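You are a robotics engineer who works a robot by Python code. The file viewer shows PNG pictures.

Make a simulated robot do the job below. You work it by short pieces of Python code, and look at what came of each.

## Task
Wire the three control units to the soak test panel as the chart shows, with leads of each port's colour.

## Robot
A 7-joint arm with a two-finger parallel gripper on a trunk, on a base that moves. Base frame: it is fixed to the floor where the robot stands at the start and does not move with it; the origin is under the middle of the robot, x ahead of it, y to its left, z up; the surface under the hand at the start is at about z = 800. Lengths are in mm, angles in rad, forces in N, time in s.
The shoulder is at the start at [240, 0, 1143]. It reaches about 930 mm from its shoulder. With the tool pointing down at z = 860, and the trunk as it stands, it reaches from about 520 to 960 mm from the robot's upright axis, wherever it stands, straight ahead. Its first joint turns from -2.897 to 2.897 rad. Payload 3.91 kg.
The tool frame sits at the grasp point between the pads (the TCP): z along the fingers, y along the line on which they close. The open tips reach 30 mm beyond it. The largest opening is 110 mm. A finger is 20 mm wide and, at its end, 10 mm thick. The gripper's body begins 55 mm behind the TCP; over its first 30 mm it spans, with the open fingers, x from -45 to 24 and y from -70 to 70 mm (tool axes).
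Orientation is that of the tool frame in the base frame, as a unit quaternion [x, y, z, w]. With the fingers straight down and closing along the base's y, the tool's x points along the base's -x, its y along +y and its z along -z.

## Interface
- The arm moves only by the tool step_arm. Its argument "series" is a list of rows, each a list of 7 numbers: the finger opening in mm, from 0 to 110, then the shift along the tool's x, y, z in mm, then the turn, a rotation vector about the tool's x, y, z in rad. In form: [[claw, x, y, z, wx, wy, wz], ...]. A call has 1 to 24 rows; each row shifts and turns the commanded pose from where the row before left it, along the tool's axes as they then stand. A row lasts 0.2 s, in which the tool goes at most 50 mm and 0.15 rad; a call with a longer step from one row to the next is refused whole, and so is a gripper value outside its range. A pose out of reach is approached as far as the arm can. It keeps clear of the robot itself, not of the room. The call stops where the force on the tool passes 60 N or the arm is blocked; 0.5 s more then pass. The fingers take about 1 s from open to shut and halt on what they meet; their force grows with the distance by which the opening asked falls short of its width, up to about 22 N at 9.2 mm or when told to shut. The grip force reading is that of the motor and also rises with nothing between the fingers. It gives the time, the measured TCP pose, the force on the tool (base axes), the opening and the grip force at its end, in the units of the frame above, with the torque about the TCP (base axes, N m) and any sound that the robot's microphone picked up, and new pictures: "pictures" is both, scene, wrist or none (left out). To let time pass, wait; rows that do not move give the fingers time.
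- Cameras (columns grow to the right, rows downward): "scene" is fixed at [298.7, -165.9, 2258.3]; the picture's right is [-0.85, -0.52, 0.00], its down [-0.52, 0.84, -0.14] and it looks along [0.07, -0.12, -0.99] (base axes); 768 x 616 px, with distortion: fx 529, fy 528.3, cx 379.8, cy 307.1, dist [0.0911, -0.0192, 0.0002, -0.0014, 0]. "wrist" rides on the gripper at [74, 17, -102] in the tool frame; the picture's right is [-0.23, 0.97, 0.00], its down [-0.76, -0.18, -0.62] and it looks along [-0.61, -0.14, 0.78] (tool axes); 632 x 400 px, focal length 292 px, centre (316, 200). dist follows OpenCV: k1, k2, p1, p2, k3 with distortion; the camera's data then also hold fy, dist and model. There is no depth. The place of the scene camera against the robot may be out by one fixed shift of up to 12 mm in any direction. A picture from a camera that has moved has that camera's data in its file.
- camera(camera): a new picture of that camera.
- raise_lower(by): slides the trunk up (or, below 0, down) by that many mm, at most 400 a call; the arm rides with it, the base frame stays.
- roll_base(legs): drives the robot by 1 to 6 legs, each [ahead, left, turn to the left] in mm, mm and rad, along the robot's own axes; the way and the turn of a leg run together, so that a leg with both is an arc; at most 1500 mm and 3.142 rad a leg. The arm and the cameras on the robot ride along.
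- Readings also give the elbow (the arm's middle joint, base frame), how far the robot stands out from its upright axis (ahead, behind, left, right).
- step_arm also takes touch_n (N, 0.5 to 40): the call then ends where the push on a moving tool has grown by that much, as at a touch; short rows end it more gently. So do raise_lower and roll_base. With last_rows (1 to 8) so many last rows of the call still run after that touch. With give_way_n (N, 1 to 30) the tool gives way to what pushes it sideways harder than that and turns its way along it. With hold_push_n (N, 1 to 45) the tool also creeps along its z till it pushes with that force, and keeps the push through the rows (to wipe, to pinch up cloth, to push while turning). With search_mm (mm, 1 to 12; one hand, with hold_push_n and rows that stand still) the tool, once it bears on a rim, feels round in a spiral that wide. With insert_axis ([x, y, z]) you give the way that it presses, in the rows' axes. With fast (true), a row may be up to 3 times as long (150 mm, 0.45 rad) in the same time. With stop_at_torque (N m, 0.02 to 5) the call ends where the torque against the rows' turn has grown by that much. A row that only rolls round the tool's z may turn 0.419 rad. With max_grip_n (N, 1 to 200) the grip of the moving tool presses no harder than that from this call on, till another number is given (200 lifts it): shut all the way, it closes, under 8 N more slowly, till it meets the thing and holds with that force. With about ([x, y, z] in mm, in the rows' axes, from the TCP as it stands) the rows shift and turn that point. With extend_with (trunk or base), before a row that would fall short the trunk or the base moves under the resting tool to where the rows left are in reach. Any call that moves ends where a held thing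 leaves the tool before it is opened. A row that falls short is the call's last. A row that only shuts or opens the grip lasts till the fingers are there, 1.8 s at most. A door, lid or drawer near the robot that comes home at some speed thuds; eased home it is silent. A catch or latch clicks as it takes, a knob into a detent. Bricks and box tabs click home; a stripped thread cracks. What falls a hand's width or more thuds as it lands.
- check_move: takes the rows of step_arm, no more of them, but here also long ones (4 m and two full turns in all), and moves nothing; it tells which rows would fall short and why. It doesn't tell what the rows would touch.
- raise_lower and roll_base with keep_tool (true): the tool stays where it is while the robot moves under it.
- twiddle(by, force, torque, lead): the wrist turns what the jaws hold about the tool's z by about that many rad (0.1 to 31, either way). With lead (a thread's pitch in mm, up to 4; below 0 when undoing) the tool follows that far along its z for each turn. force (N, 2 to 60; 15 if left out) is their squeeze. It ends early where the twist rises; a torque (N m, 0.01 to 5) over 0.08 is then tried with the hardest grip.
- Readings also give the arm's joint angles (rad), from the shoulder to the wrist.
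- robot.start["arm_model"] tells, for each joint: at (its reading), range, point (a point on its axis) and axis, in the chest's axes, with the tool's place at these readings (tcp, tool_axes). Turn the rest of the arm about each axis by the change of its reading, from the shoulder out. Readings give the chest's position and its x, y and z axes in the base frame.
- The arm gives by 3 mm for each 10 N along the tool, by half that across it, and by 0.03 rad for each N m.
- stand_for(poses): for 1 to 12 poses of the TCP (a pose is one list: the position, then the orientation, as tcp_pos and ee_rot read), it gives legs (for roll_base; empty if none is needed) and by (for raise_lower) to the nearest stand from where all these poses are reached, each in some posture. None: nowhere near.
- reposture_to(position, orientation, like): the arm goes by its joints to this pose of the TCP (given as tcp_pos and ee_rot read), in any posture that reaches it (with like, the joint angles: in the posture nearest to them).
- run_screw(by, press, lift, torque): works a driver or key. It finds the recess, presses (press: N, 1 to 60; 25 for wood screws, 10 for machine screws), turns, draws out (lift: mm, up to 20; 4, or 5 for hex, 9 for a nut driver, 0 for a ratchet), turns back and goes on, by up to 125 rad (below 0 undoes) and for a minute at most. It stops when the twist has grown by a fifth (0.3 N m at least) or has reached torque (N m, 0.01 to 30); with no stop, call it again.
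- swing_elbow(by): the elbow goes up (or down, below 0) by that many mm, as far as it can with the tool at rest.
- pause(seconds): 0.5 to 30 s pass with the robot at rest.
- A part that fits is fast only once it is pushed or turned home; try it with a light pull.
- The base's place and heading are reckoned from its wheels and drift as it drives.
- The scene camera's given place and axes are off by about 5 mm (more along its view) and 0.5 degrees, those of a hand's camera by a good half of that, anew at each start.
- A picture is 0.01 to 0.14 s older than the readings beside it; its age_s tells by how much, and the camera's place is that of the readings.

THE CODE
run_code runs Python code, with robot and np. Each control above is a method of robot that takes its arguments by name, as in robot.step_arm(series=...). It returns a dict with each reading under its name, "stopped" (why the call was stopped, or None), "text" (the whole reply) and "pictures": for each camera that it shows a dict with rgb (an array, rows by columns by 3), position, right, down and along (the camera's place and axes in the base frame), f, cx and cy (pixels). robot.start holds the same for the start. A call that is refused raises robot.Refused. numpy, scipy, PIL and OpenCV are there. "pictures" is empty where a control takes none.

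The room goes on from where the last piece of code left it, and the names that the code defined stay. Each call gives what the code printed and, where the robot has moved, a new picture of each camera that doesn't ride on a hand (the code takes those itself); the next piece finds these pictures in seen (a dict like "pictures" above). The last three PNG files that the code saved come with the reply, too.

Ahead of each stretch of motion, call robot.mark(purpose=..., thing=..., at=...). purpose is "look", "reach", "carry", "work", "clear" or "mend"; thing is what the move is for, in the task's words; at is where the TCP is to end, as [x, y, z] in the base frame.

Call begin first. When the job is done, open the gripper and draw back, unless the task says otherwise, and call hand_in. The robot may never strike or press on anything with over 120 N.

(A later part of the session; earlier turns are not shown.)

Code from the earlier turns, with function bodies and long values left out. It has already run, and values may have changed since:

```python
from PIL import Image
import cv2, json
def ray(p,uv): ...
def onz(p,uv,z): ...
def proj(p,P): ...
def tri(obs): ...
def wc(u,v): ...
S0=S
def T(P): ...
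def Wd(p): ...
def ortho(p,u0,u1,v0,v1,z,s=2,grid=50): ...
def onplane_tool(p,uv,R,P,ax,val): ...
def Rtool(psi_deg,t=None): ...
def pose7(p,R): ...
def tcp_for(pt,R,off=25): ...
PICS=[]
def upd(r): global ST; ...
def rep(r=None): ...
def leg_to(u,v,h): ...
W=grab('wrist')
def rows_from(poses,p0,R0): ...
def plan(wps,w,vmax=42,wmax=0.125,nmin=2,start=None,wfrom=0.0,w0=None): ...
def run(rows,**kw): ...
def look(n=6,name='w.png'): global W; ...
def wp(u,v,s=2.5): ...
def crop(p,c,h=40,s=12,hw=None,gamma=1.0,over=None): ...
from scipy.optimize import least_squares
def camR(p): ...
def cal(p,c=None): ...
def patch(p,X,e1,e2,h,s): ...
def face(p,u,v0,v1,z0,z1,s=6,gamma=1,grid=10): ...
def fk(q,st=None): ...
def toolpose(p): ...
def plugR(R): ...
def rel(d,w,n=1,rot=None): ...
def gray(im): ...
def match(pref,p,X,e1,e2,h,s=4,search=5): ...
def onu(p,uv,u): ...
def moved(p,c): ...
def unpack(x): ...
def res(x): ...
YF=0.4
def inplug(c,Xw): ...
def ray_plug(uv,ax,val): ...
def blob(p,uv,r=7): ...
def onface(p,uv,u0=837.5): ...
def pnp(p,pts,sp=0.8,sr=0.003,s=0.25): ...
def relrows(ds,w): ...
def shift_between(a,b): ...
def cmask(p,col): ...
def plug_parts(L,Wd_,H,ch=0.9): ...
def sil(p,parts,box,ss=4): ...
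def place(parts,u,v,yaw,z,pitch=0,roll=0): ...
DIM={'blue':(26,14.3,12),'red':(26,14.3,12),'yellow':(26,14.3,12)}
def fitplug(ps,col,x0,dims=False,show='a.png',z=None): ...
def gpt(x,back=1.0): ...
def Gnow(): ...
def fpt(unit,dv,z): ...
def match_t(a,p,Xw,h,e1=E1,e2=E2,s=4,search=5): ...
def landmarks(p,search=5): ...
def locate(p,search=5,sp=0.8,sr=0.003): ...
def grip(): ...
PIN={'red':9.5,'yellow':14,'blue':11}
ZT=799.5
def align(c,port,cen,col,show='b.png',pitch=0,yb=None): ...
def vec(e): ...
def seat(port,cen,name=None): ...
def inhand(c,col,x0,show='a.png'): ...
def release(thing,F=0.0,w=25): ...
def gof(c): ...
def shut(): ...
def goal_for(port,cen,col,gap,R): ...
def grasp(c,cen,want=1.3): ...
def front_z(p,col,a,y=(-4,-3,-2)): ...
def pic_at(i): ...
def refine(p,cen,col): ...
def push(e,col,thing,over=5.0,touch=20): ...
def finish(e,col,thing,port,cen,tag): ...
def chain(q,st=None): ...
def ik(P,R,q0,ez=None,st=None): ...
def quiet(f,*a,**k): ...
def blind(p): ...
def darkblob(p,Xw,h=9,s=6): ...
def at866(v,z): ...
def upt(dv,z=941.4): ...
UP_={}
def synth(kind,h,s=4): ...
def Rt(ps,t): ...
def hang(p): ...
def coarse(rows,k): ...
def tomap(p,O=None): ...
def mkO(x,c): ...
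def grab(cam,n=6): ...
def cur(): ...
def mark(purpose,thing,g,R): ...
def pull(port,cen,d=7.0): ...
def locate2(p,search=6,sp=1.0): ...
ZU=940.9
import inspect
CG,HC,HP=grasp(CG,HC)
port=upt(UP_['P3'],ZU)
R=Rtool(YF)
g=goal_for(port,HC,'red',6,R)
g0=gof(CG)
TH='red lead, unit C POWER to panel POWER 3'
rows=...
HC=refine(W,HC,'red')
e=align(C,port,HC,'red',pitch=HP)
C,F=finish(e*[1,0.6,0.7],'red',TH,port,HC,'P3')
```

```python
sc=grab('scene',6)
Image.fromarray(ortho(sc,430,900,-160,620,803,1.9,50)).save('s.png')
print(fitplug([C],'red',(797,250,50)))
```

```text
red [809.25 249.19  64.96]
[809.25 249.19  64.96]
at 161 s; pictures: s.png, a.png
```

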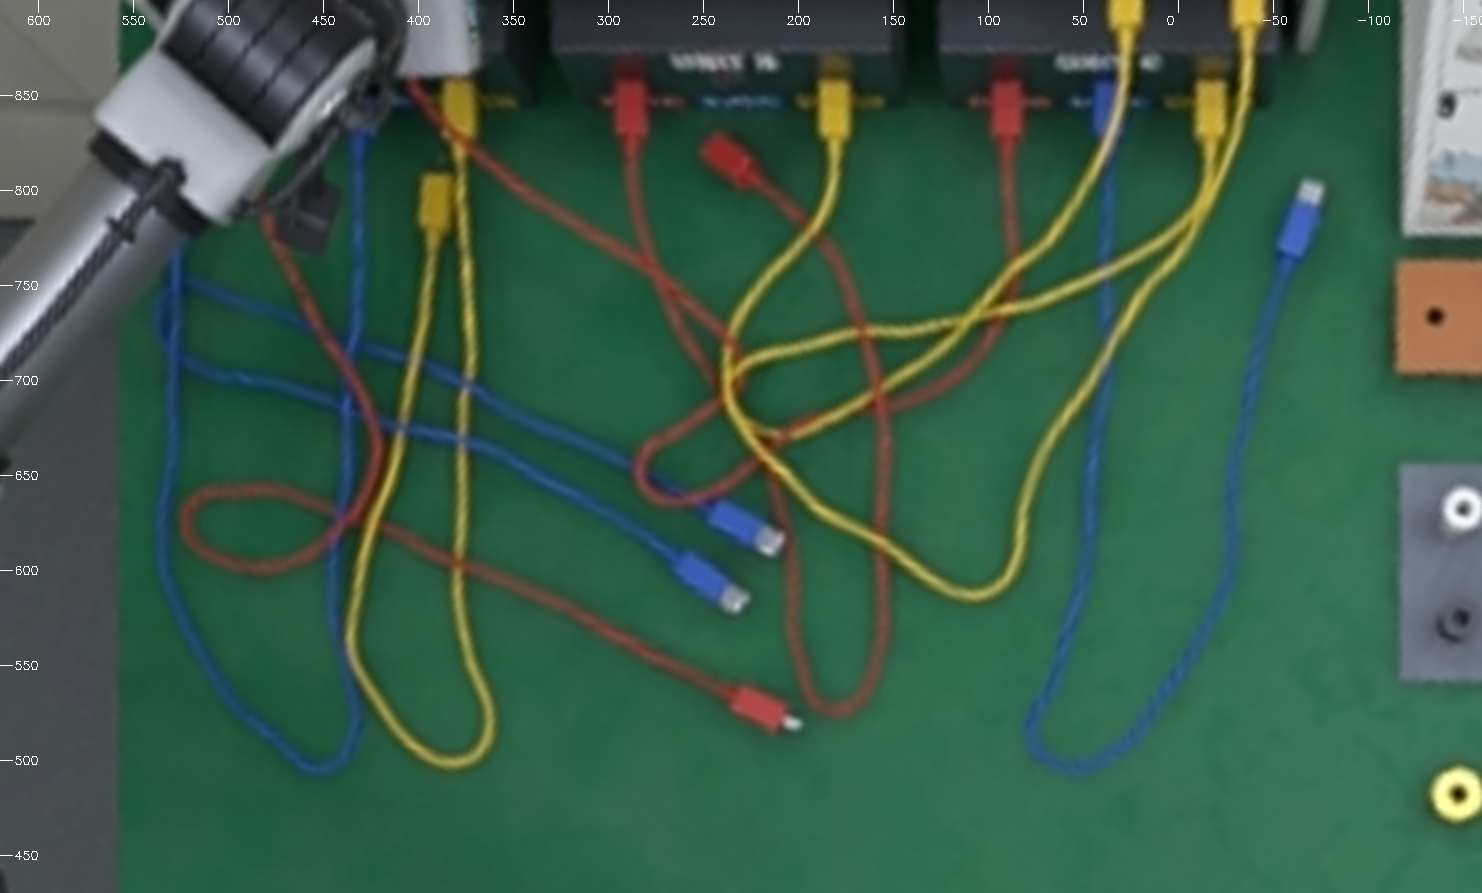

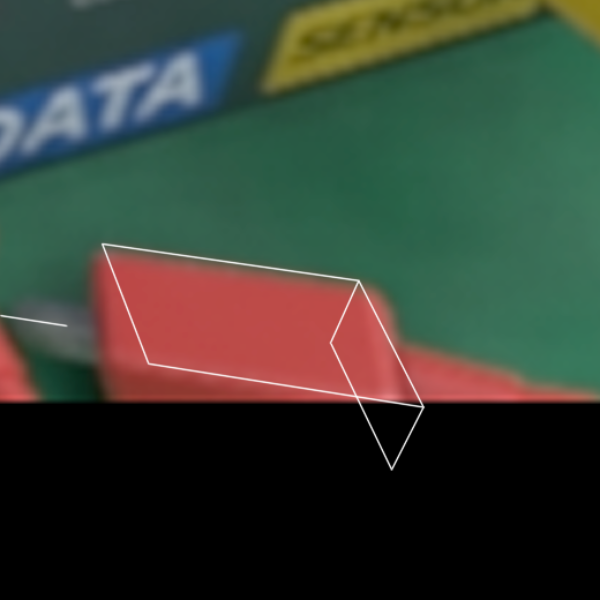

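```python
print(len(PICS))
p1=PICS[-3][0];p2=PICS[-2][0]
c1=locate(p1,6,2.0);c2=locate(p2,6,2.0)
print(fitplug([c1,c2],'red',(805,250,55)))
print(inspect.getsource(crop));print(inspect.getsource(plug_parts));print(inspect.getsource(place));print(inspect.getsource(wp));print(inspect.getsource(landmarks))
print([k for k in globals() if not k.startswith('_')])
```

```text
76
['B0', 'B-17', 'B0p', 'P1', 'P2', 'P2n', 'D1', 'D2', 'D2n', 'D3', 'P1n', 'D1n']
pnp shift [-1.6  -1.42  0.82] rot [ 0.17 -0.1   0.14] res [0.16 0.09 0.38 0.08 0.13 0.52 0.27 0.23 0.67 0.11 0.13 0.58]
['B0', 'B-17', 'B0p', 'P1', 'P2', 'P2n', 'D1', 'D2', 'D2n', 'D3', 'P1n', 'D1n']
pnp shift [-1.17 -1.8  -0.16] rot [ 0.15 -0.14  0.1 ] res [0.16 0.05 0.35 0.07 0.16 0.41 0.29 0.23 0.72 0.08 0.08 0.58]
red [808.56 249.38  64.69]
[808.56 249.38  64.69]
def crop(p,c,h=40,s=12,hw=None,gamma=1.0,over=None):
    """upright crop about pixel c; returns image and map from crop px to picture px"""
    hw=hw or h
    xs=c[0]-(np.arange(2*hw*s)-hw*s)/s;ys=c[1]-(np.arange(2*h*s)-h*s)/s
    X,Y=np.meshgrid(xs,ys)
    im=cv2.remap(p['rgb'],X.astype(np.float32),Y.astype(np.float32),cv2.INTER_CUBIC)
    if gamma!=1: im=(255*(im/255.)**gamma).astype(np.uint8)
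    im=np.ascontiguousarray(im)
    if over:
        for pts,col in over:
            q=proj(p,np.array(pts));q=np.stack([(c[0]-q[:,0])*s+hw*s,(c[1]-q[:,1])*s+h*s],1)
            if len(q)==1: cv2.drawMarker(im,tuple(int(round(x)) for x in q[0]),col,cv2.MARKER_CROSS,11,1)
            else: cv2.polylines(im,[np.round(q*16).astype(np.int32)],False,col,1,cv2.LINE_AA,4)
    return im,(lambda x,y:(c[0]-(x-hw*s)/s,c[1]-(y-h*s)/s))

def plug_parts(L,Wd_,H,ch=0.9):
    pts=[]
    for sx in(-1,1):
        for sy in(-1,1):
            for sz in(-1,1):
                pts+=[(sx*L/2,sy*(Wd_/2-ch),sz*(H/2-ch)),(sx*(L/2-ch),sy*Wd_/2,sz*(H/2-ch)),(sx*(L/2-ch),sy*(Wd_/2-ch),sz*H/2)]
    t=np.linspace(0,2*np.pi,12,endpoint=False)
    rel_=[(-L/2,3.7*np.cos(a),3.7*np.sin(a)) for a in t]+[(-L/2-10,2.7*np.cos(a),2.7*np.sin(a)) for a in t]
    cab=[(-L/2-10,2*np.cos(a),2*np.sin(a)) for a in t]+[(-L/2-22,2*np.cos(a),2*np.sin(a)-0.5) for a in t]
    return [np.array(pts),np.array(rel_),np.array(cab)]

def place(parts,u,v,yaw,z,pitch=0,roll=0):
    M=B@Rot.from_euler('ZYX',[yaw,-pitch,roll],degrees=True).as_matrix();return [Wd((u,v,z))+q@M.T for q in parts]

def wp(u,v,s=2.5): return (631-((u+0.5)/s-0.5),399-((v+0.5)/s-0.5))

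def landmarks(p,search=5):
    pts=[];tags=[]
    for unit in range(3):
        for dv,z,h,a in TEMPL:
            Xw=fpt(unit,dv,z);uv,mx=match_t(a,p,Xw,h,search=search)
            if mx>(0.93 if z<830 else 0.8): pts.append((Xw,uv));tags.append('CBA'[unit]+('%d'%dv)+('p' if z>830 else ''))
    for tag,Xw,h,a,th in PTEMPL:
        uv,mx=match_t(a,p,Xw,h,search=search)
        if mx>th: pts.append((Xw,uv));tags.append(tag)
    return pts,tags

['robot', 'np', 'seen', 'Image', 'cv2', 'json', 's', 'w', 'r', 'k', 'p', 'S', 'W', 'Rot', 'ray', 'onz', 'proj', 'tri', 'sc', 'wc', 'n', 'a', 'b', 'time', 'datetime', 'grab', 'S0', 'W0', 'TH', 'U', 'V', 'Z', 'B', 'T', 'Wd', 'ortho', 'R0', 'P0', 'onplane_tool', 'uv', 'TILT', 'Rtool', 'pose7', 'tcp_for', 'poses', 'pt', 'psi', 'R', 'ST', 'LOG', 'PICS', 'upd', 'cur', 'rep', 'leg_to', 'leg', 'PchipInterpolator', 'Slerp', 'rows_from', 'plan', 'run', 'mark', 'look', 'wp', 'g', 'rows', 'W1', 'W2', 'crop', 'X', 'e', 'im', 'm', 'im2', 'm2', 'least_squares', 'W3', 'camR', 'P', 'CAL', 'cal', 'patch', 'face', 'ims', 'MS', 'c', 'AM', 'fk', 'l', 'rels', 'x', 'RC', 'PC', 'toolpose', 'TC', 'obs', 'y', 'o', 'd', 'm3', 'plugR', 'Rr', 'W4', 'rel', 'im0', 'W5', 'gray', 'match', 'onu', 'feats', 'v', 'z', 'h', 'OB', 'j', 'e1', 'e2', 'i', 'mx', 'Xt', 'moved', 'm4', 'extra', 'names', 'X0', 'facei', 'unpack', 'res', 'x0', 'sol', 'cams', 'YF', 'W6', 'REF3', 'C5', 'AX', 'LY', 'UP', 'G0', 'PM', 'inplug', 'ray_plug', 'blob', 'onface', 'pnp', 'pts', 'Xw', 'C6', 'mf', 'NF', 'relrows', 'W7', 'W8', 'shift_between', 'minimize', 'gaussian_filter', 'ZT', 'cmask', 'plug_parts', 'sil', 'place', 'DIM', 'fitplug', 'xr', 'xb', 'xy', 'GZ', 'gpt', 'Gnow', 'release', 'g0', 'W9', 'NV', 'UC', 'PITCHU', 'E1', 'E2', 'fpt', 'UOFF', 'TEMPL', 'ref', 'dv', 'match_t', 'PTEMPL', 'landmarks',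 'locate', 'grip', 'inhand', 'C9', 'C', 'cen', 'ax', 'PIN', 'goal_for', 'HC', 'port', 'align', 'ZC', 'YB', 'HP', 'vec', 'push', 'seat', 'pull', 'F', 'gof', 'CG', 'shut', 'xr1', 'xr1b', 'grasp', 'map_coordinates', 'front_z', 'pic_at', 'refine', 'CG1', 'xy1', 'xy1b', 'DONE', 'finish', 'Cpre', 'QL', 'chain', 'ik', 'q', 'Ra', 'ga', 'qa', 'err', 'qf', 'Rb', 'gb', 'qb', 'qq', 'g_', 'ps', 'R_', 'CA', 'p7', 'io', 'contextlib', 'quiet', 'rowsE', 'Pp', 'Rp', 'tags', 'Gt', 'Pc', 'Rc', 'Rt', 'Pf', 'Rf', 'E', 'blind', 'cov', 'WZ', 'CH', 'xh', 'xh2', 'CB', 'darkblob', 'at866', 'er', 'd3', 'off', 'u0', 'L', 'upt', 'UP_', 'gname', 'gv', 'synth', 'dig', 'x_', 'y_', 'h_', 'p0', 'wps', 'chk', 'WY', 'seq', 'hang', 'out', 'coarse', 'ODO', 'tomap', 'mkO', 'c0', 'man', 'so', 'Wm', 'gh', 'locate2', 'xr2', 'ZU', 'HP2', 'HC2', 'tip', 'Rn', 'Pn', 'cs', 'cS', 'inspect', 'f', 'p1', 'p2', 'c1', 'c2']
at 161 s; pictures: a.png
```

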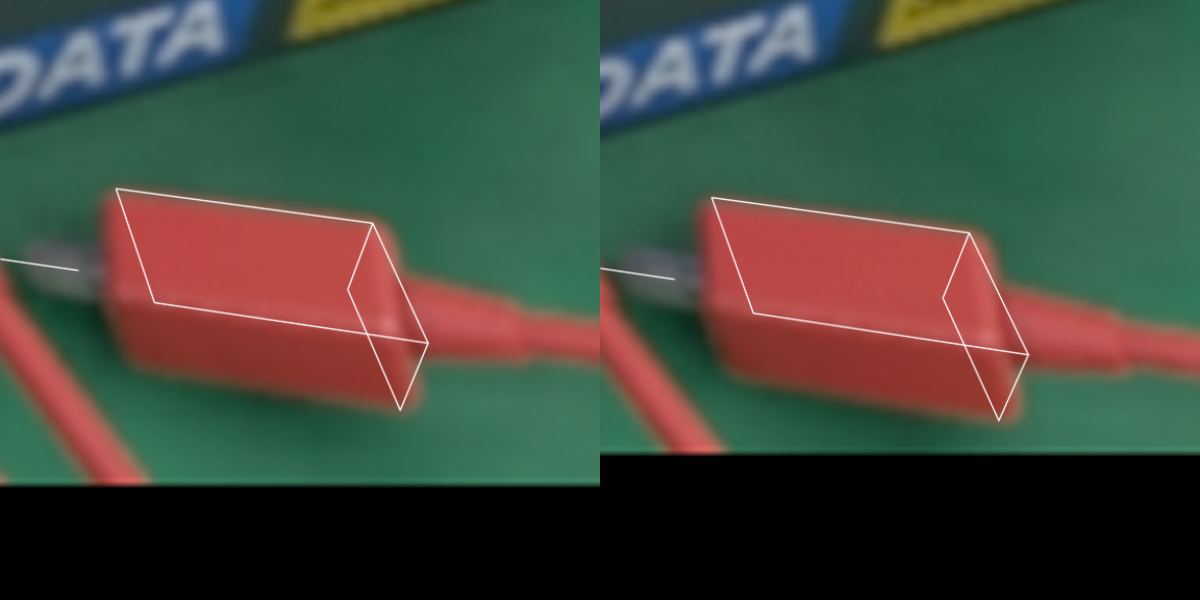

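```python
def fit6(ps,col,x0,show='a.png',free_z=False,wts=None):
    """x=(u,v,yaw,pitch,roll,z); lowest point on the bench unless free_z"""
    base=plug_parts(*DIM[col]);t=np.linspace(0,2*np.pi,12,endpoint=False)
    pin=np.array([(13+PIN[col],2.7*np.cos(a),2.7*np.sin(a)) for a in t])
    def zz(x):
        if free_z: return x[5]
        q=np.vstack(place([base[0],pin],x[0],x[1],x[2],0,x[3],x[4]));return ZT-q[:,2].min()
    def mk(x): return place(base,x[0],x[1],x[2],zz(x),x[3],x[4])
    x=np.array(x0,float)[:6 if free_z else 5]
    for it in range(4):
        data=[]
        for p in ps:
            q=proj(p,np.vstack(mk(x)[:2]));x0_,y0_=np.maximum(np.floor(q.min(0))-8,0).astype(int);x1,y1=np.minimum(np.ceil(q.max(0))+8,[p['rgb'].shape[1],p['rgb'].shape[0]]).astype(int)
            box=(x0_,y0_,x1,y1);near=cv2.dilate((sil(p,mk(x)[:2],box)>0.3).astype(np.uint8),np.ones((11 if it==0 else 7,)*2,np.uint8))
            data.append((p,box,cmask(p,col)[y0_:y1,x0_:x1],near))
        def f(x): return np.concatenate([((sil(p,mk(x),box)-mm)*near).ravel() for p,box,mm,near in data])
        def jac(x):
            st=np.array([.3,.3,.8,.8,1.5,.3])[:len(x)];return np.stack([(f(x+e*s)-f(x-e*s))/(2*s) for e,s in zip(np.eye(len(x)),st)],1)
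        so=least_squares(f,x,jac,max_nfev=15);x=so.x
    if show:
        o=[]
        for p,box,_,_ in data:
            c=((box[0]+box[2])/2,(box[1]+box[3])/2);h=int(max(box[2]-box[0],box[3]-box[1])/2+8);s=max(3,int(300/h))
            L,Wb,H=DIM[col]
            e=[np.array([(-L/2,-Wb/2,H/2),(L/2,-Wb/2,H/2),(L/2,Wb/2,H/2),(-L/2,Wb/2,H/2),(-L/2,-Wb/2,H/2),(-L/2,-Wb/2,-H/2),(-L/2,Wb/2,-H/2),(-L/2,Wb/2,H/2),(L/2,Wb/2,H/2),(L/2,Wb/2,-H/2),(-L/2,Wb/2,-H/2)]),np.array([(L/2+k,0,0) for k in (0,PIN[col])]),np.array([(-L/2-k,0,0) for k in (0,10)])]
            im,_=crop(p,c,h,s,gamma=.75,over=[(q,(255,255,255)) for q in place(e,x[0],x[1],x[2],zz(x),x[3],x[4])]);o.append(cv2.resize(im,(600,600)))
        Image.fromarray(np.hstack(o)).save(show)
    print(col,x,'z %.1f cost %.1f'%(zz(x),so.cost));return np.r_[x[:5],zz(x)]
x6=fit6([c1,c2],'red',(805,250,55,-10,0))
x6b=fit6([c1,c2],'red',x6,free_z=True,show='b.png')
```

```text
red [807.36 251.34  57.3  -11.09  -3.69] z 808.4 cost 79.0
red [802.32 258.76  60.1   -6.94  -2.83 819.25] z 819.2 cost 17.9
at 161 s; pictures: a.png, b.png
```

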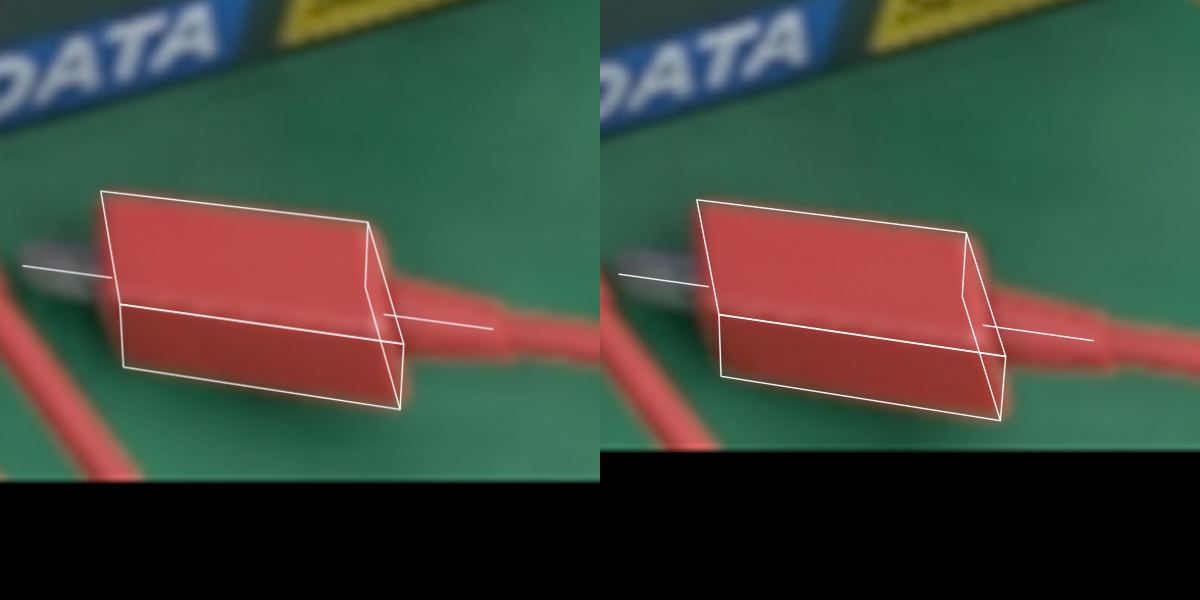

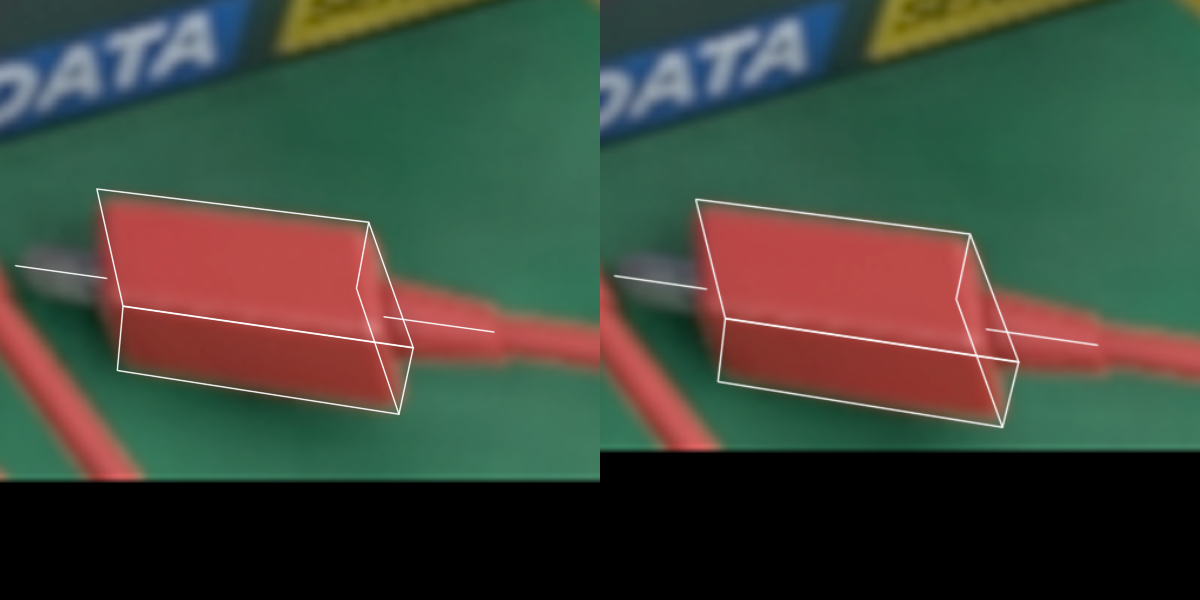

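```python
C=release(TH,F)
g0=gof(C);print(g0)
TH='yellow lead, unit A SENSOR to panel SENSOR 1'
gh=np.array([768,409.,852]);R=Rtool(-7)
mark('reach',TH,gpt((780,407.5,-7),1.2),R)
rows=plan([(g0+[-12,0,24],Rtool(YF)),(np.array([778,412,962.]),Rtool(-2)),(np.array([760,414,905.]),Rtool(-5)),(gh,R)],22,start=toolpose(C),w0=25,wfrom=0.4)
print(len(rows));r=run(rows)
look(6);C=locate2(W,sp=1.5);print(gof(C))
xy=fitplug([C],'yellow',(780,407.5,-7))
```

```text
['B0', 'B-17', 'B0p', 'P1', 'P2', 'P2n', 'D1', 'D2', 'D2n', 'D1n']
pnp shift [-2.68 -0.98  0.91] rot [ 0.2  -0.18  0.1 ] res [0.16 0.03 0.4  0.05 0.13 0.48 0.32 0.35 0.64 0.67]
[841.44 389.07 945.87]
7
stopped: None | t 163.5 tcp(T) [756.98 410.69 873.92] grip pt [767.47 409.32 851.27] yaw -6.92 pitch 0.04 roll -0.24 F(T) [-0.38 -0.15 -0.2 ] tq [-0.   -0.05  0.03] w 22.2 gf 0.0
   q [-1.107, 1.461, 1.696, 1.854, -1.152, -1.138, -0.716] elbow [ 388.69  653.2  1096.3 ]
    ["joints allow a turn about the tool's z of: [3.84, -2.967]"]
['B69', 'B34', 'B-17', 'B0p', 'A52', 'A34', 'A18']
shift [-0.25 -0.31  0.29] rot [ 0.01 -0.09  0.04] res [0.37 0.14 0.05 0.27 0.05 0.05 0.05]
[767.37 409.09 851.92]
yellow [785.9  405.76  -1.91]
at 164 s; pictures: scene, w.png, a.png
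```

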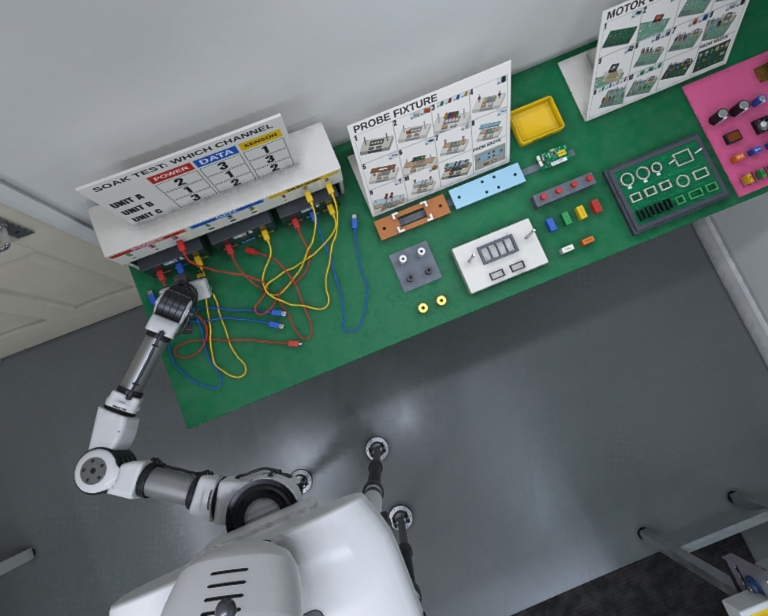

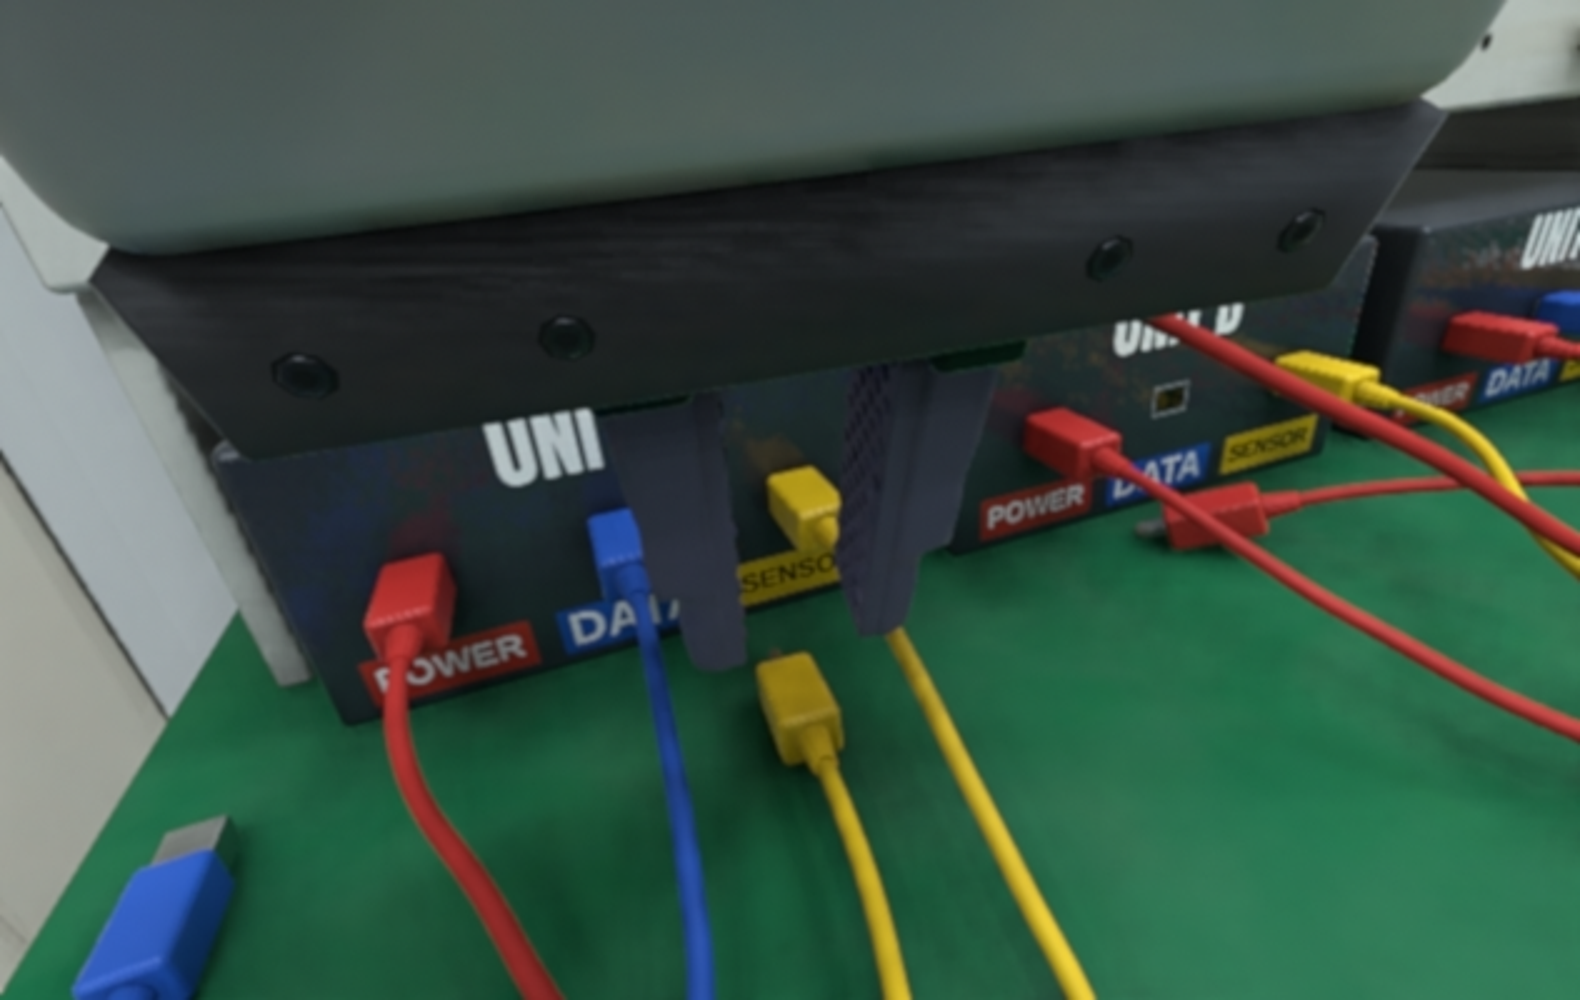

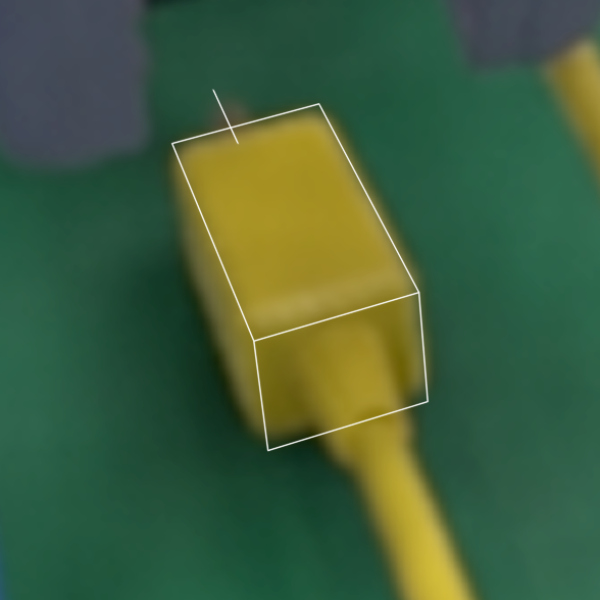

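```python
print(T(fpt(2,-52,841.35)),T(fpt(2,0,841.35)))
g=gpt(xy,1.2);R=Rtool(xy[2]-0.5)
rows=plan([(np.array([774,412.5,835.]),Rtool(-4.5)),(np.array([779,411,825.]),Rtool(-3)),(g+[-2.8,0.6,10.5],R),(g,R)],22,vmax=12,start=toolpose(C))
print(len(rows));r=run(rows)
look(6);CG=locate2(W,sp=1.5);HC,HP=inhand(CG,'yellow',xy)
```

```text
[835.19 386.89 841.35] [834.83 438.89 841.35]
6
stopped: None | t 165.0 tcp(T) [776.01 405.76 833.69] grip pt [786.48 405.4  810.99] yaw -2.41 pitch -0.22 roll 0.18 F(T) [-1.78  2.29  2.4 ] tq [-0.05 -0.05 -0.04] w 21.5 gf 0.1
   q [-1.038, 1.395, 1.745, 1.759, -1.052, -1.119, -0.801] elbow [ 407.37  633.88 1078.3 ]
    ["joints allow a turn about the tool's z of: [4.014, -2.967]"]
['B69', 'B52', 'B34', 'B18', 'B-68', 'A52', 'A34', 'A18']
shift [-1.7  -0.87  0.11] rot [ 0.06 -0.03  0.08] res [0.23 0.09 0.1  0.13 0.24 0.11 0.09 0.12]
yellow [787.82 404.55  -2.91]
G [784.86 404.77 811.66] in hand centre [ 3.39 -0.13 -5.7 ] yaw -0.57 pitch 0.19
at 165 s; pictures: scene, w.png, a.png
```

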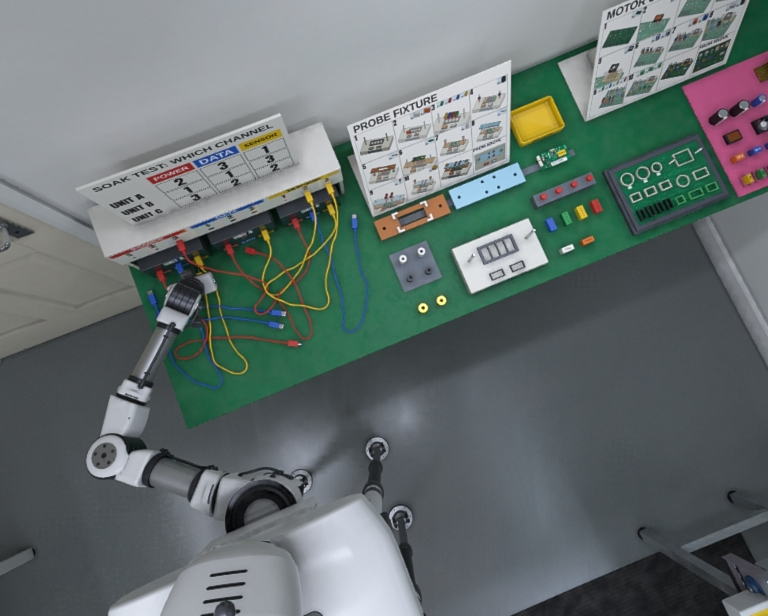

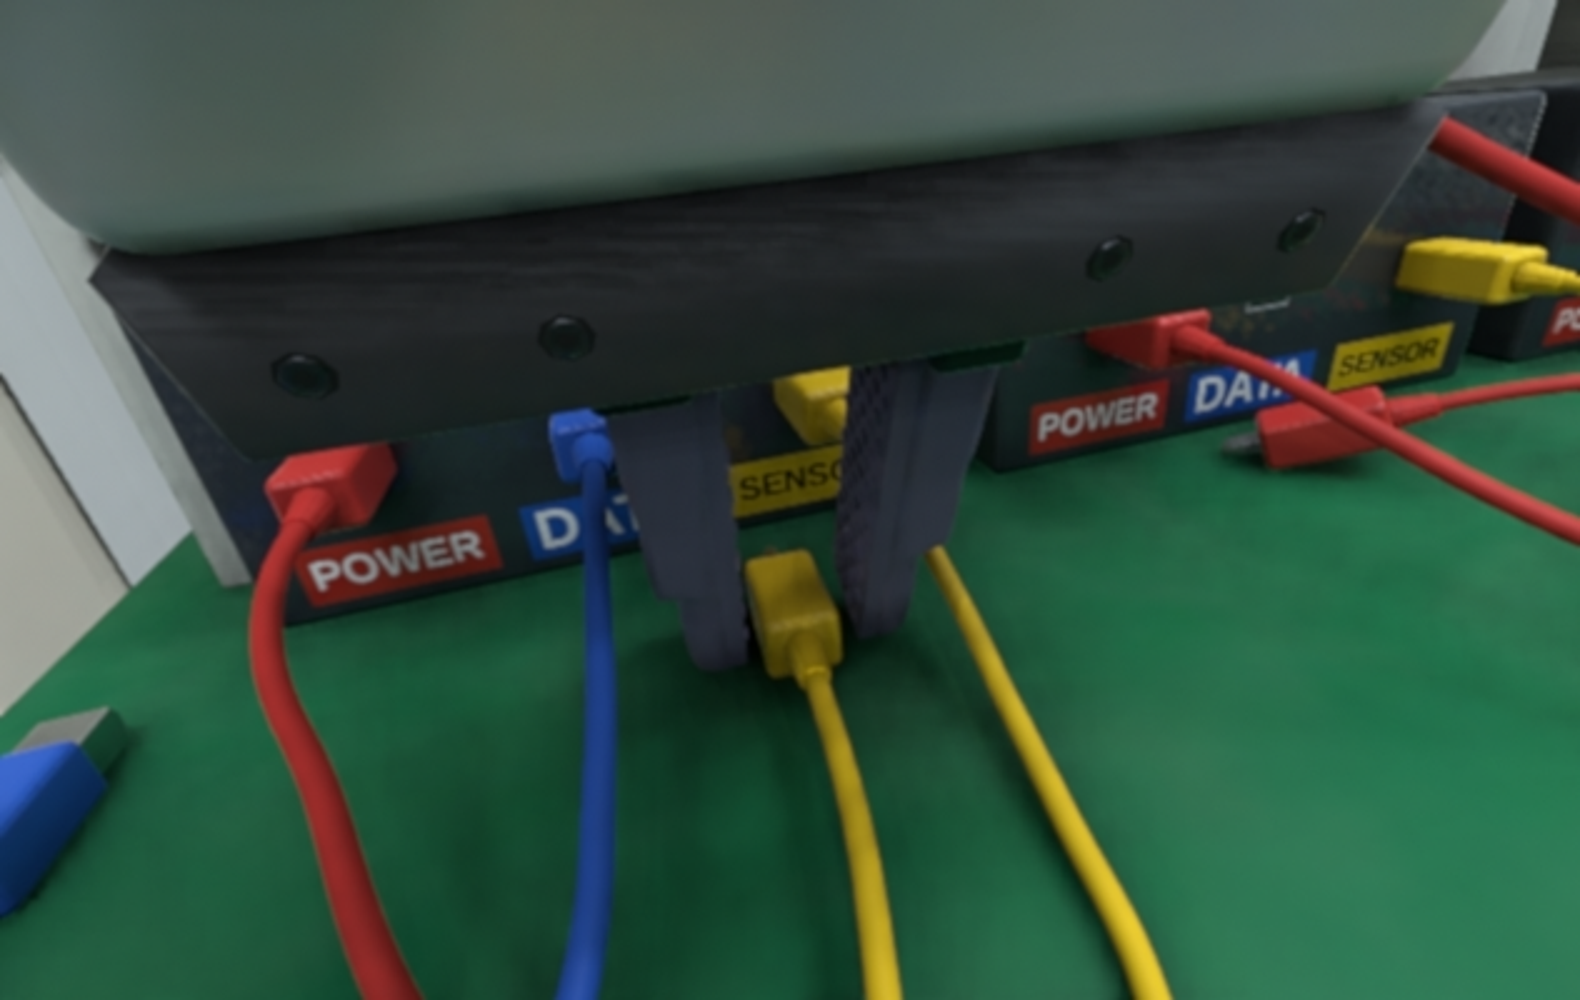

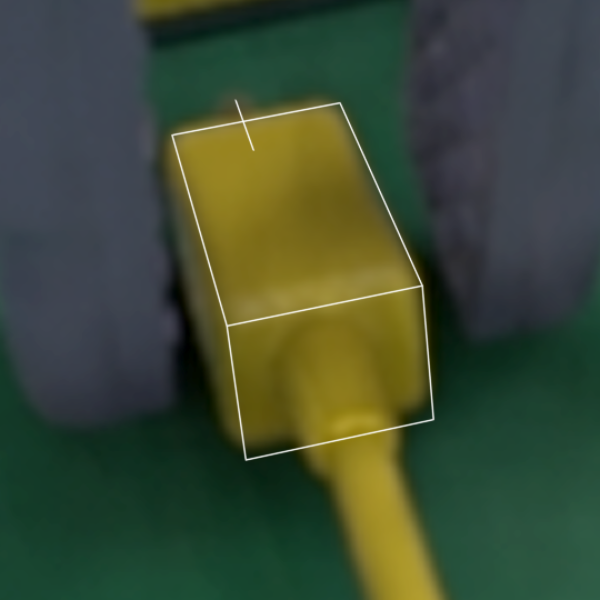

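```python
HC=HC+[0.35,0,0]
CG,HC,HP=grasp(CG,HC,want=3.3)
look(4);print(gof(CG));rep()
```

```text
width 13.9 grip 22.0 F [-0.79  0.41  1.8 ]
['B69', 'B52', 'B34', 'B18', 'B-68', 'A52', 'A34', 'A18']
pnp shift [-0.88 -1.16  0.5 ] rot [ 0.1  -0.04  0.06] res [0.28 0.14 0.07 0.09 0.36 0.07 0.05 0.09]
in hand [ 4.29  0.47 -3.09] pitch 0.10
[784.27 404.21 809.05]
stopped: None | t 165.9 tcp(T) [774.56 405.52 831.18] grip pt [785.06 405.09 808.49] yaw -2.49 pitch -0.14 roll 0.07 F(T) [-0.79  0.41  1.8 ] tq [-0.05 -0.03  0.02] w 13.9 gf 22.0
   q [-1.038, 1.389, 1.751, 1.761, -1.045, -1.115, -0.803] elbow [ 407.6   638.86 1075.3 ]
at 166 s; pictures: scene, w.png
```

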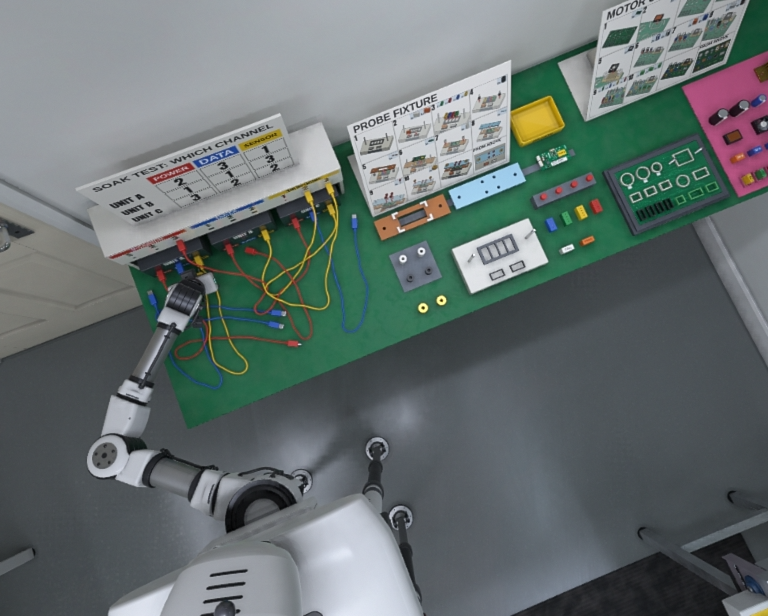

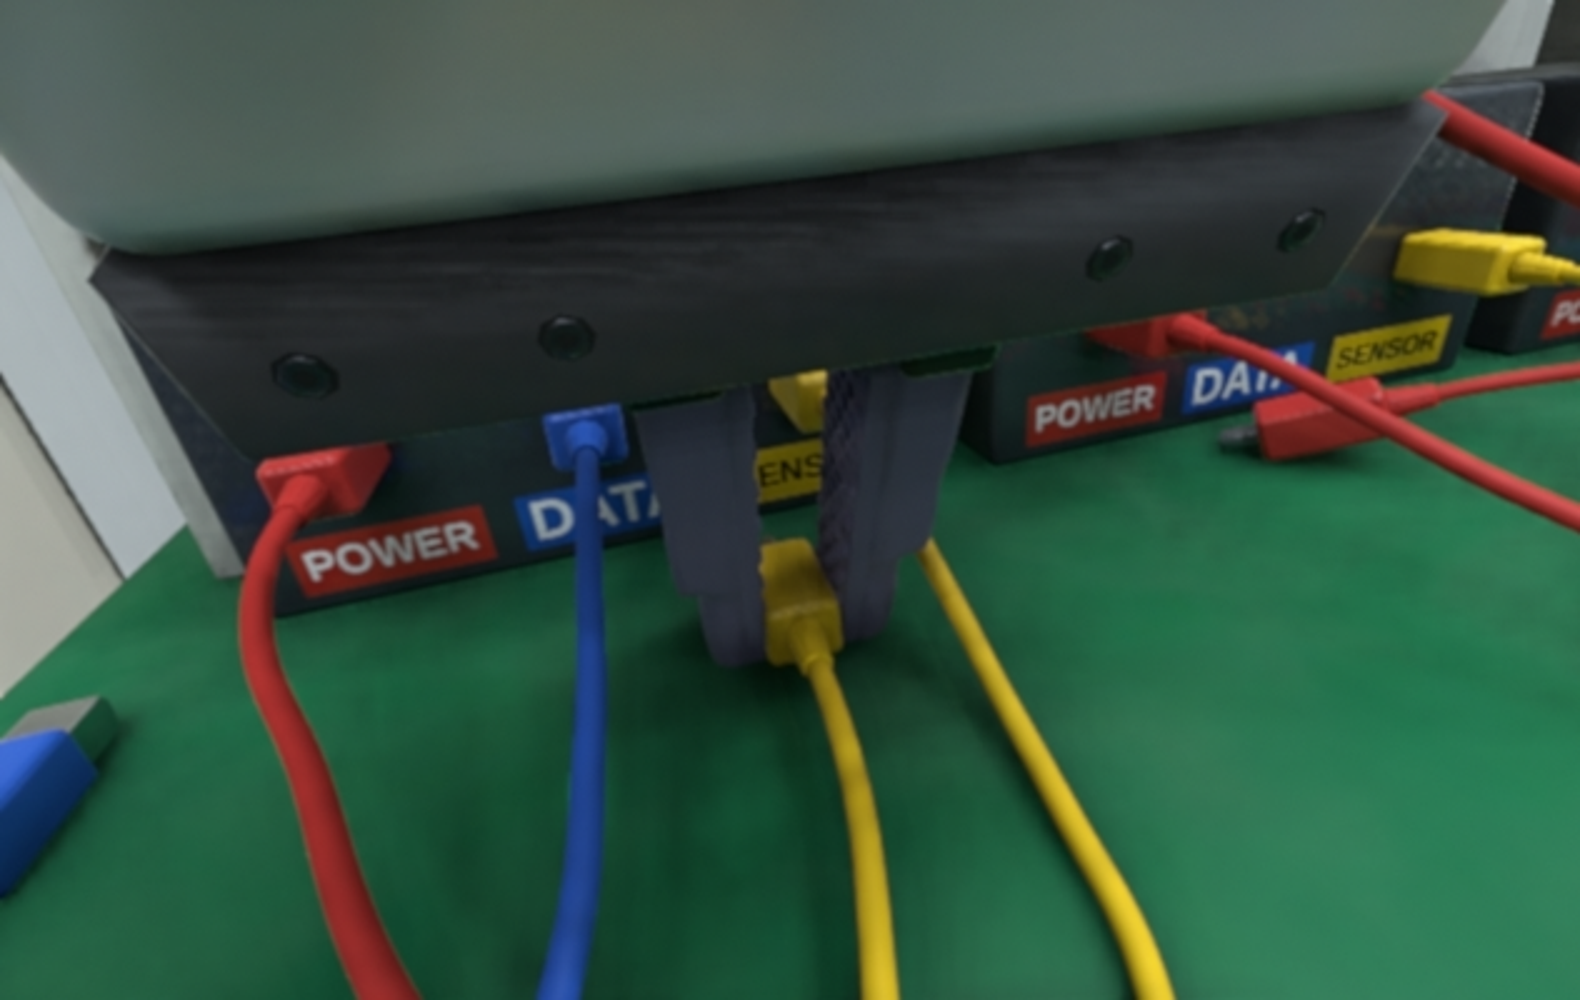

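```python
sc=grab('scene',10)
Image.fromarray(ortho(sc,470,760,180,560,803,3.6,50)).save('s.png')
Image.fromarray(ortho(S0,470,860,180,560,803,3.0,50)).save('a.png')
```

```text
at 166 s; pictures: s.png, a.png
```

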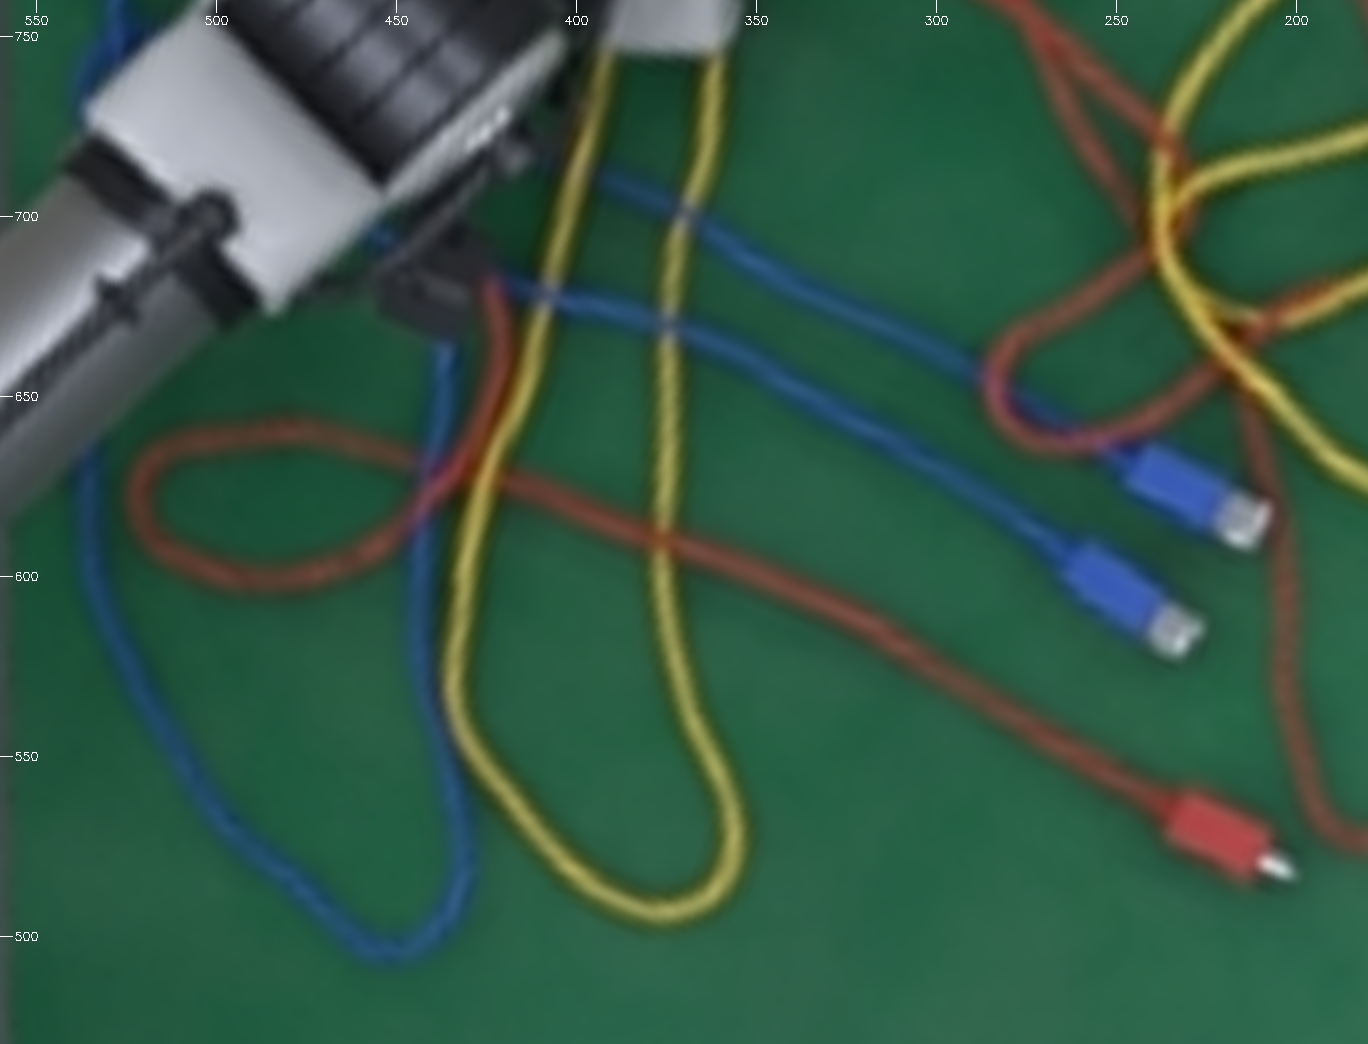

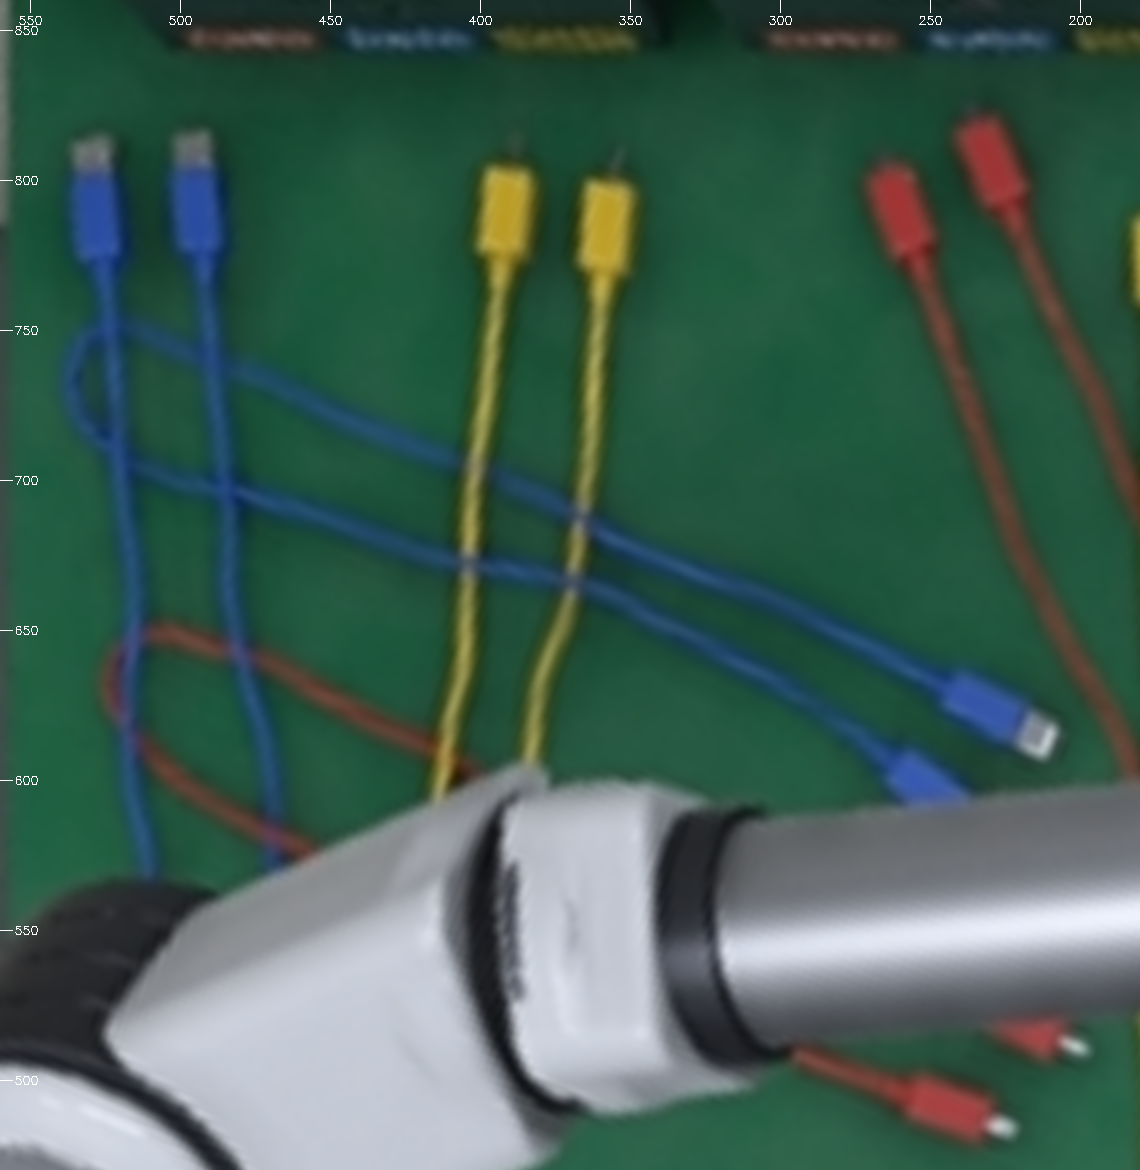

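```python
cr=[(667,424,803),(660,392,803),(690,387,803),(702,415,803),(600,393,803),(615,442,803)]
for i,(p,_,_) in enumerate(PICS):
    X_=np.array([Wd(k) for k in cr]);d=(X_-np.array(p['position']))@np.array(p['along'])
    q=proj(p,X_);ok=(d>20)&(q[:,0]>5)&(q[:,0]<627)&(q[:,1]>5)&(q[:,1]<260)
    if ok.any(): print(i,ok.astype(int),np.round(d[ok].mean()),gof(p))
```

```text
0 [1 1 1 1 1 1] 553.0 [ 373.89  -11.92 1171.3 ]
at 166 s; pictures: none, as the robot has not moved
```

```python
port=upt(UP_['S1'],ZU);R=Rtool(YF);g=goal_for(port,HC,'yellow',6,R);print(g)
g0=gof(CG)
mark('carry',TH,g,R)
rows=plan([(g0+[-24,5,48],Rtool(-2.5)),(np.array([738,398,918.]),Rtool(-5)),(np.array([745,320,946.]),Rtool(-10)),(np.array([775,180,948.]),Rtool(-6)),(g+[-20,3,0],R),(g,R)],0,vmax=34,start=toolpose(CG))
print(len(rows));r=run(rows)
look(6);C=locate(W,7,2.5);HC=refine(W,HC,'yellow');e=align(C,port,HC,'yellow',pitch=HP)
```

```text
[819.86 106.03 943.99]
15
stopped: None | t 169.3 tcp(T) [812.67 108.55 964.93] grip pt [823.22 108.53 942.27] yaw 0.16 pitch -0.04 roll -0.11 F(T) [-0.68  0.25 -0.2 ] tq [-0.02 -0.03 -0.03] w 13.9 gf 21.4
   q [-0.328, 1.607, 1.573, 1.482, -1.204, -1.4, -1.194] elbow [ 552.1   433.11 1153.1 ]
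    ["joints allow a turn about the tool's z of: [4.189, -3.142]"]
['C18', 'D2', 'D3']
pnp shift [0.29 0.31 1.04] rot [ 0.12 -0.06  0.06] res [0.05 0.08 0.13]
height from edge -3.58, from bench -3.09
G [823.62 109.15 943.4 ] to go (in, left, up): [ 2.22 -3.    1.02]
at 169 s; pictures: scene, w.png, b.png
```

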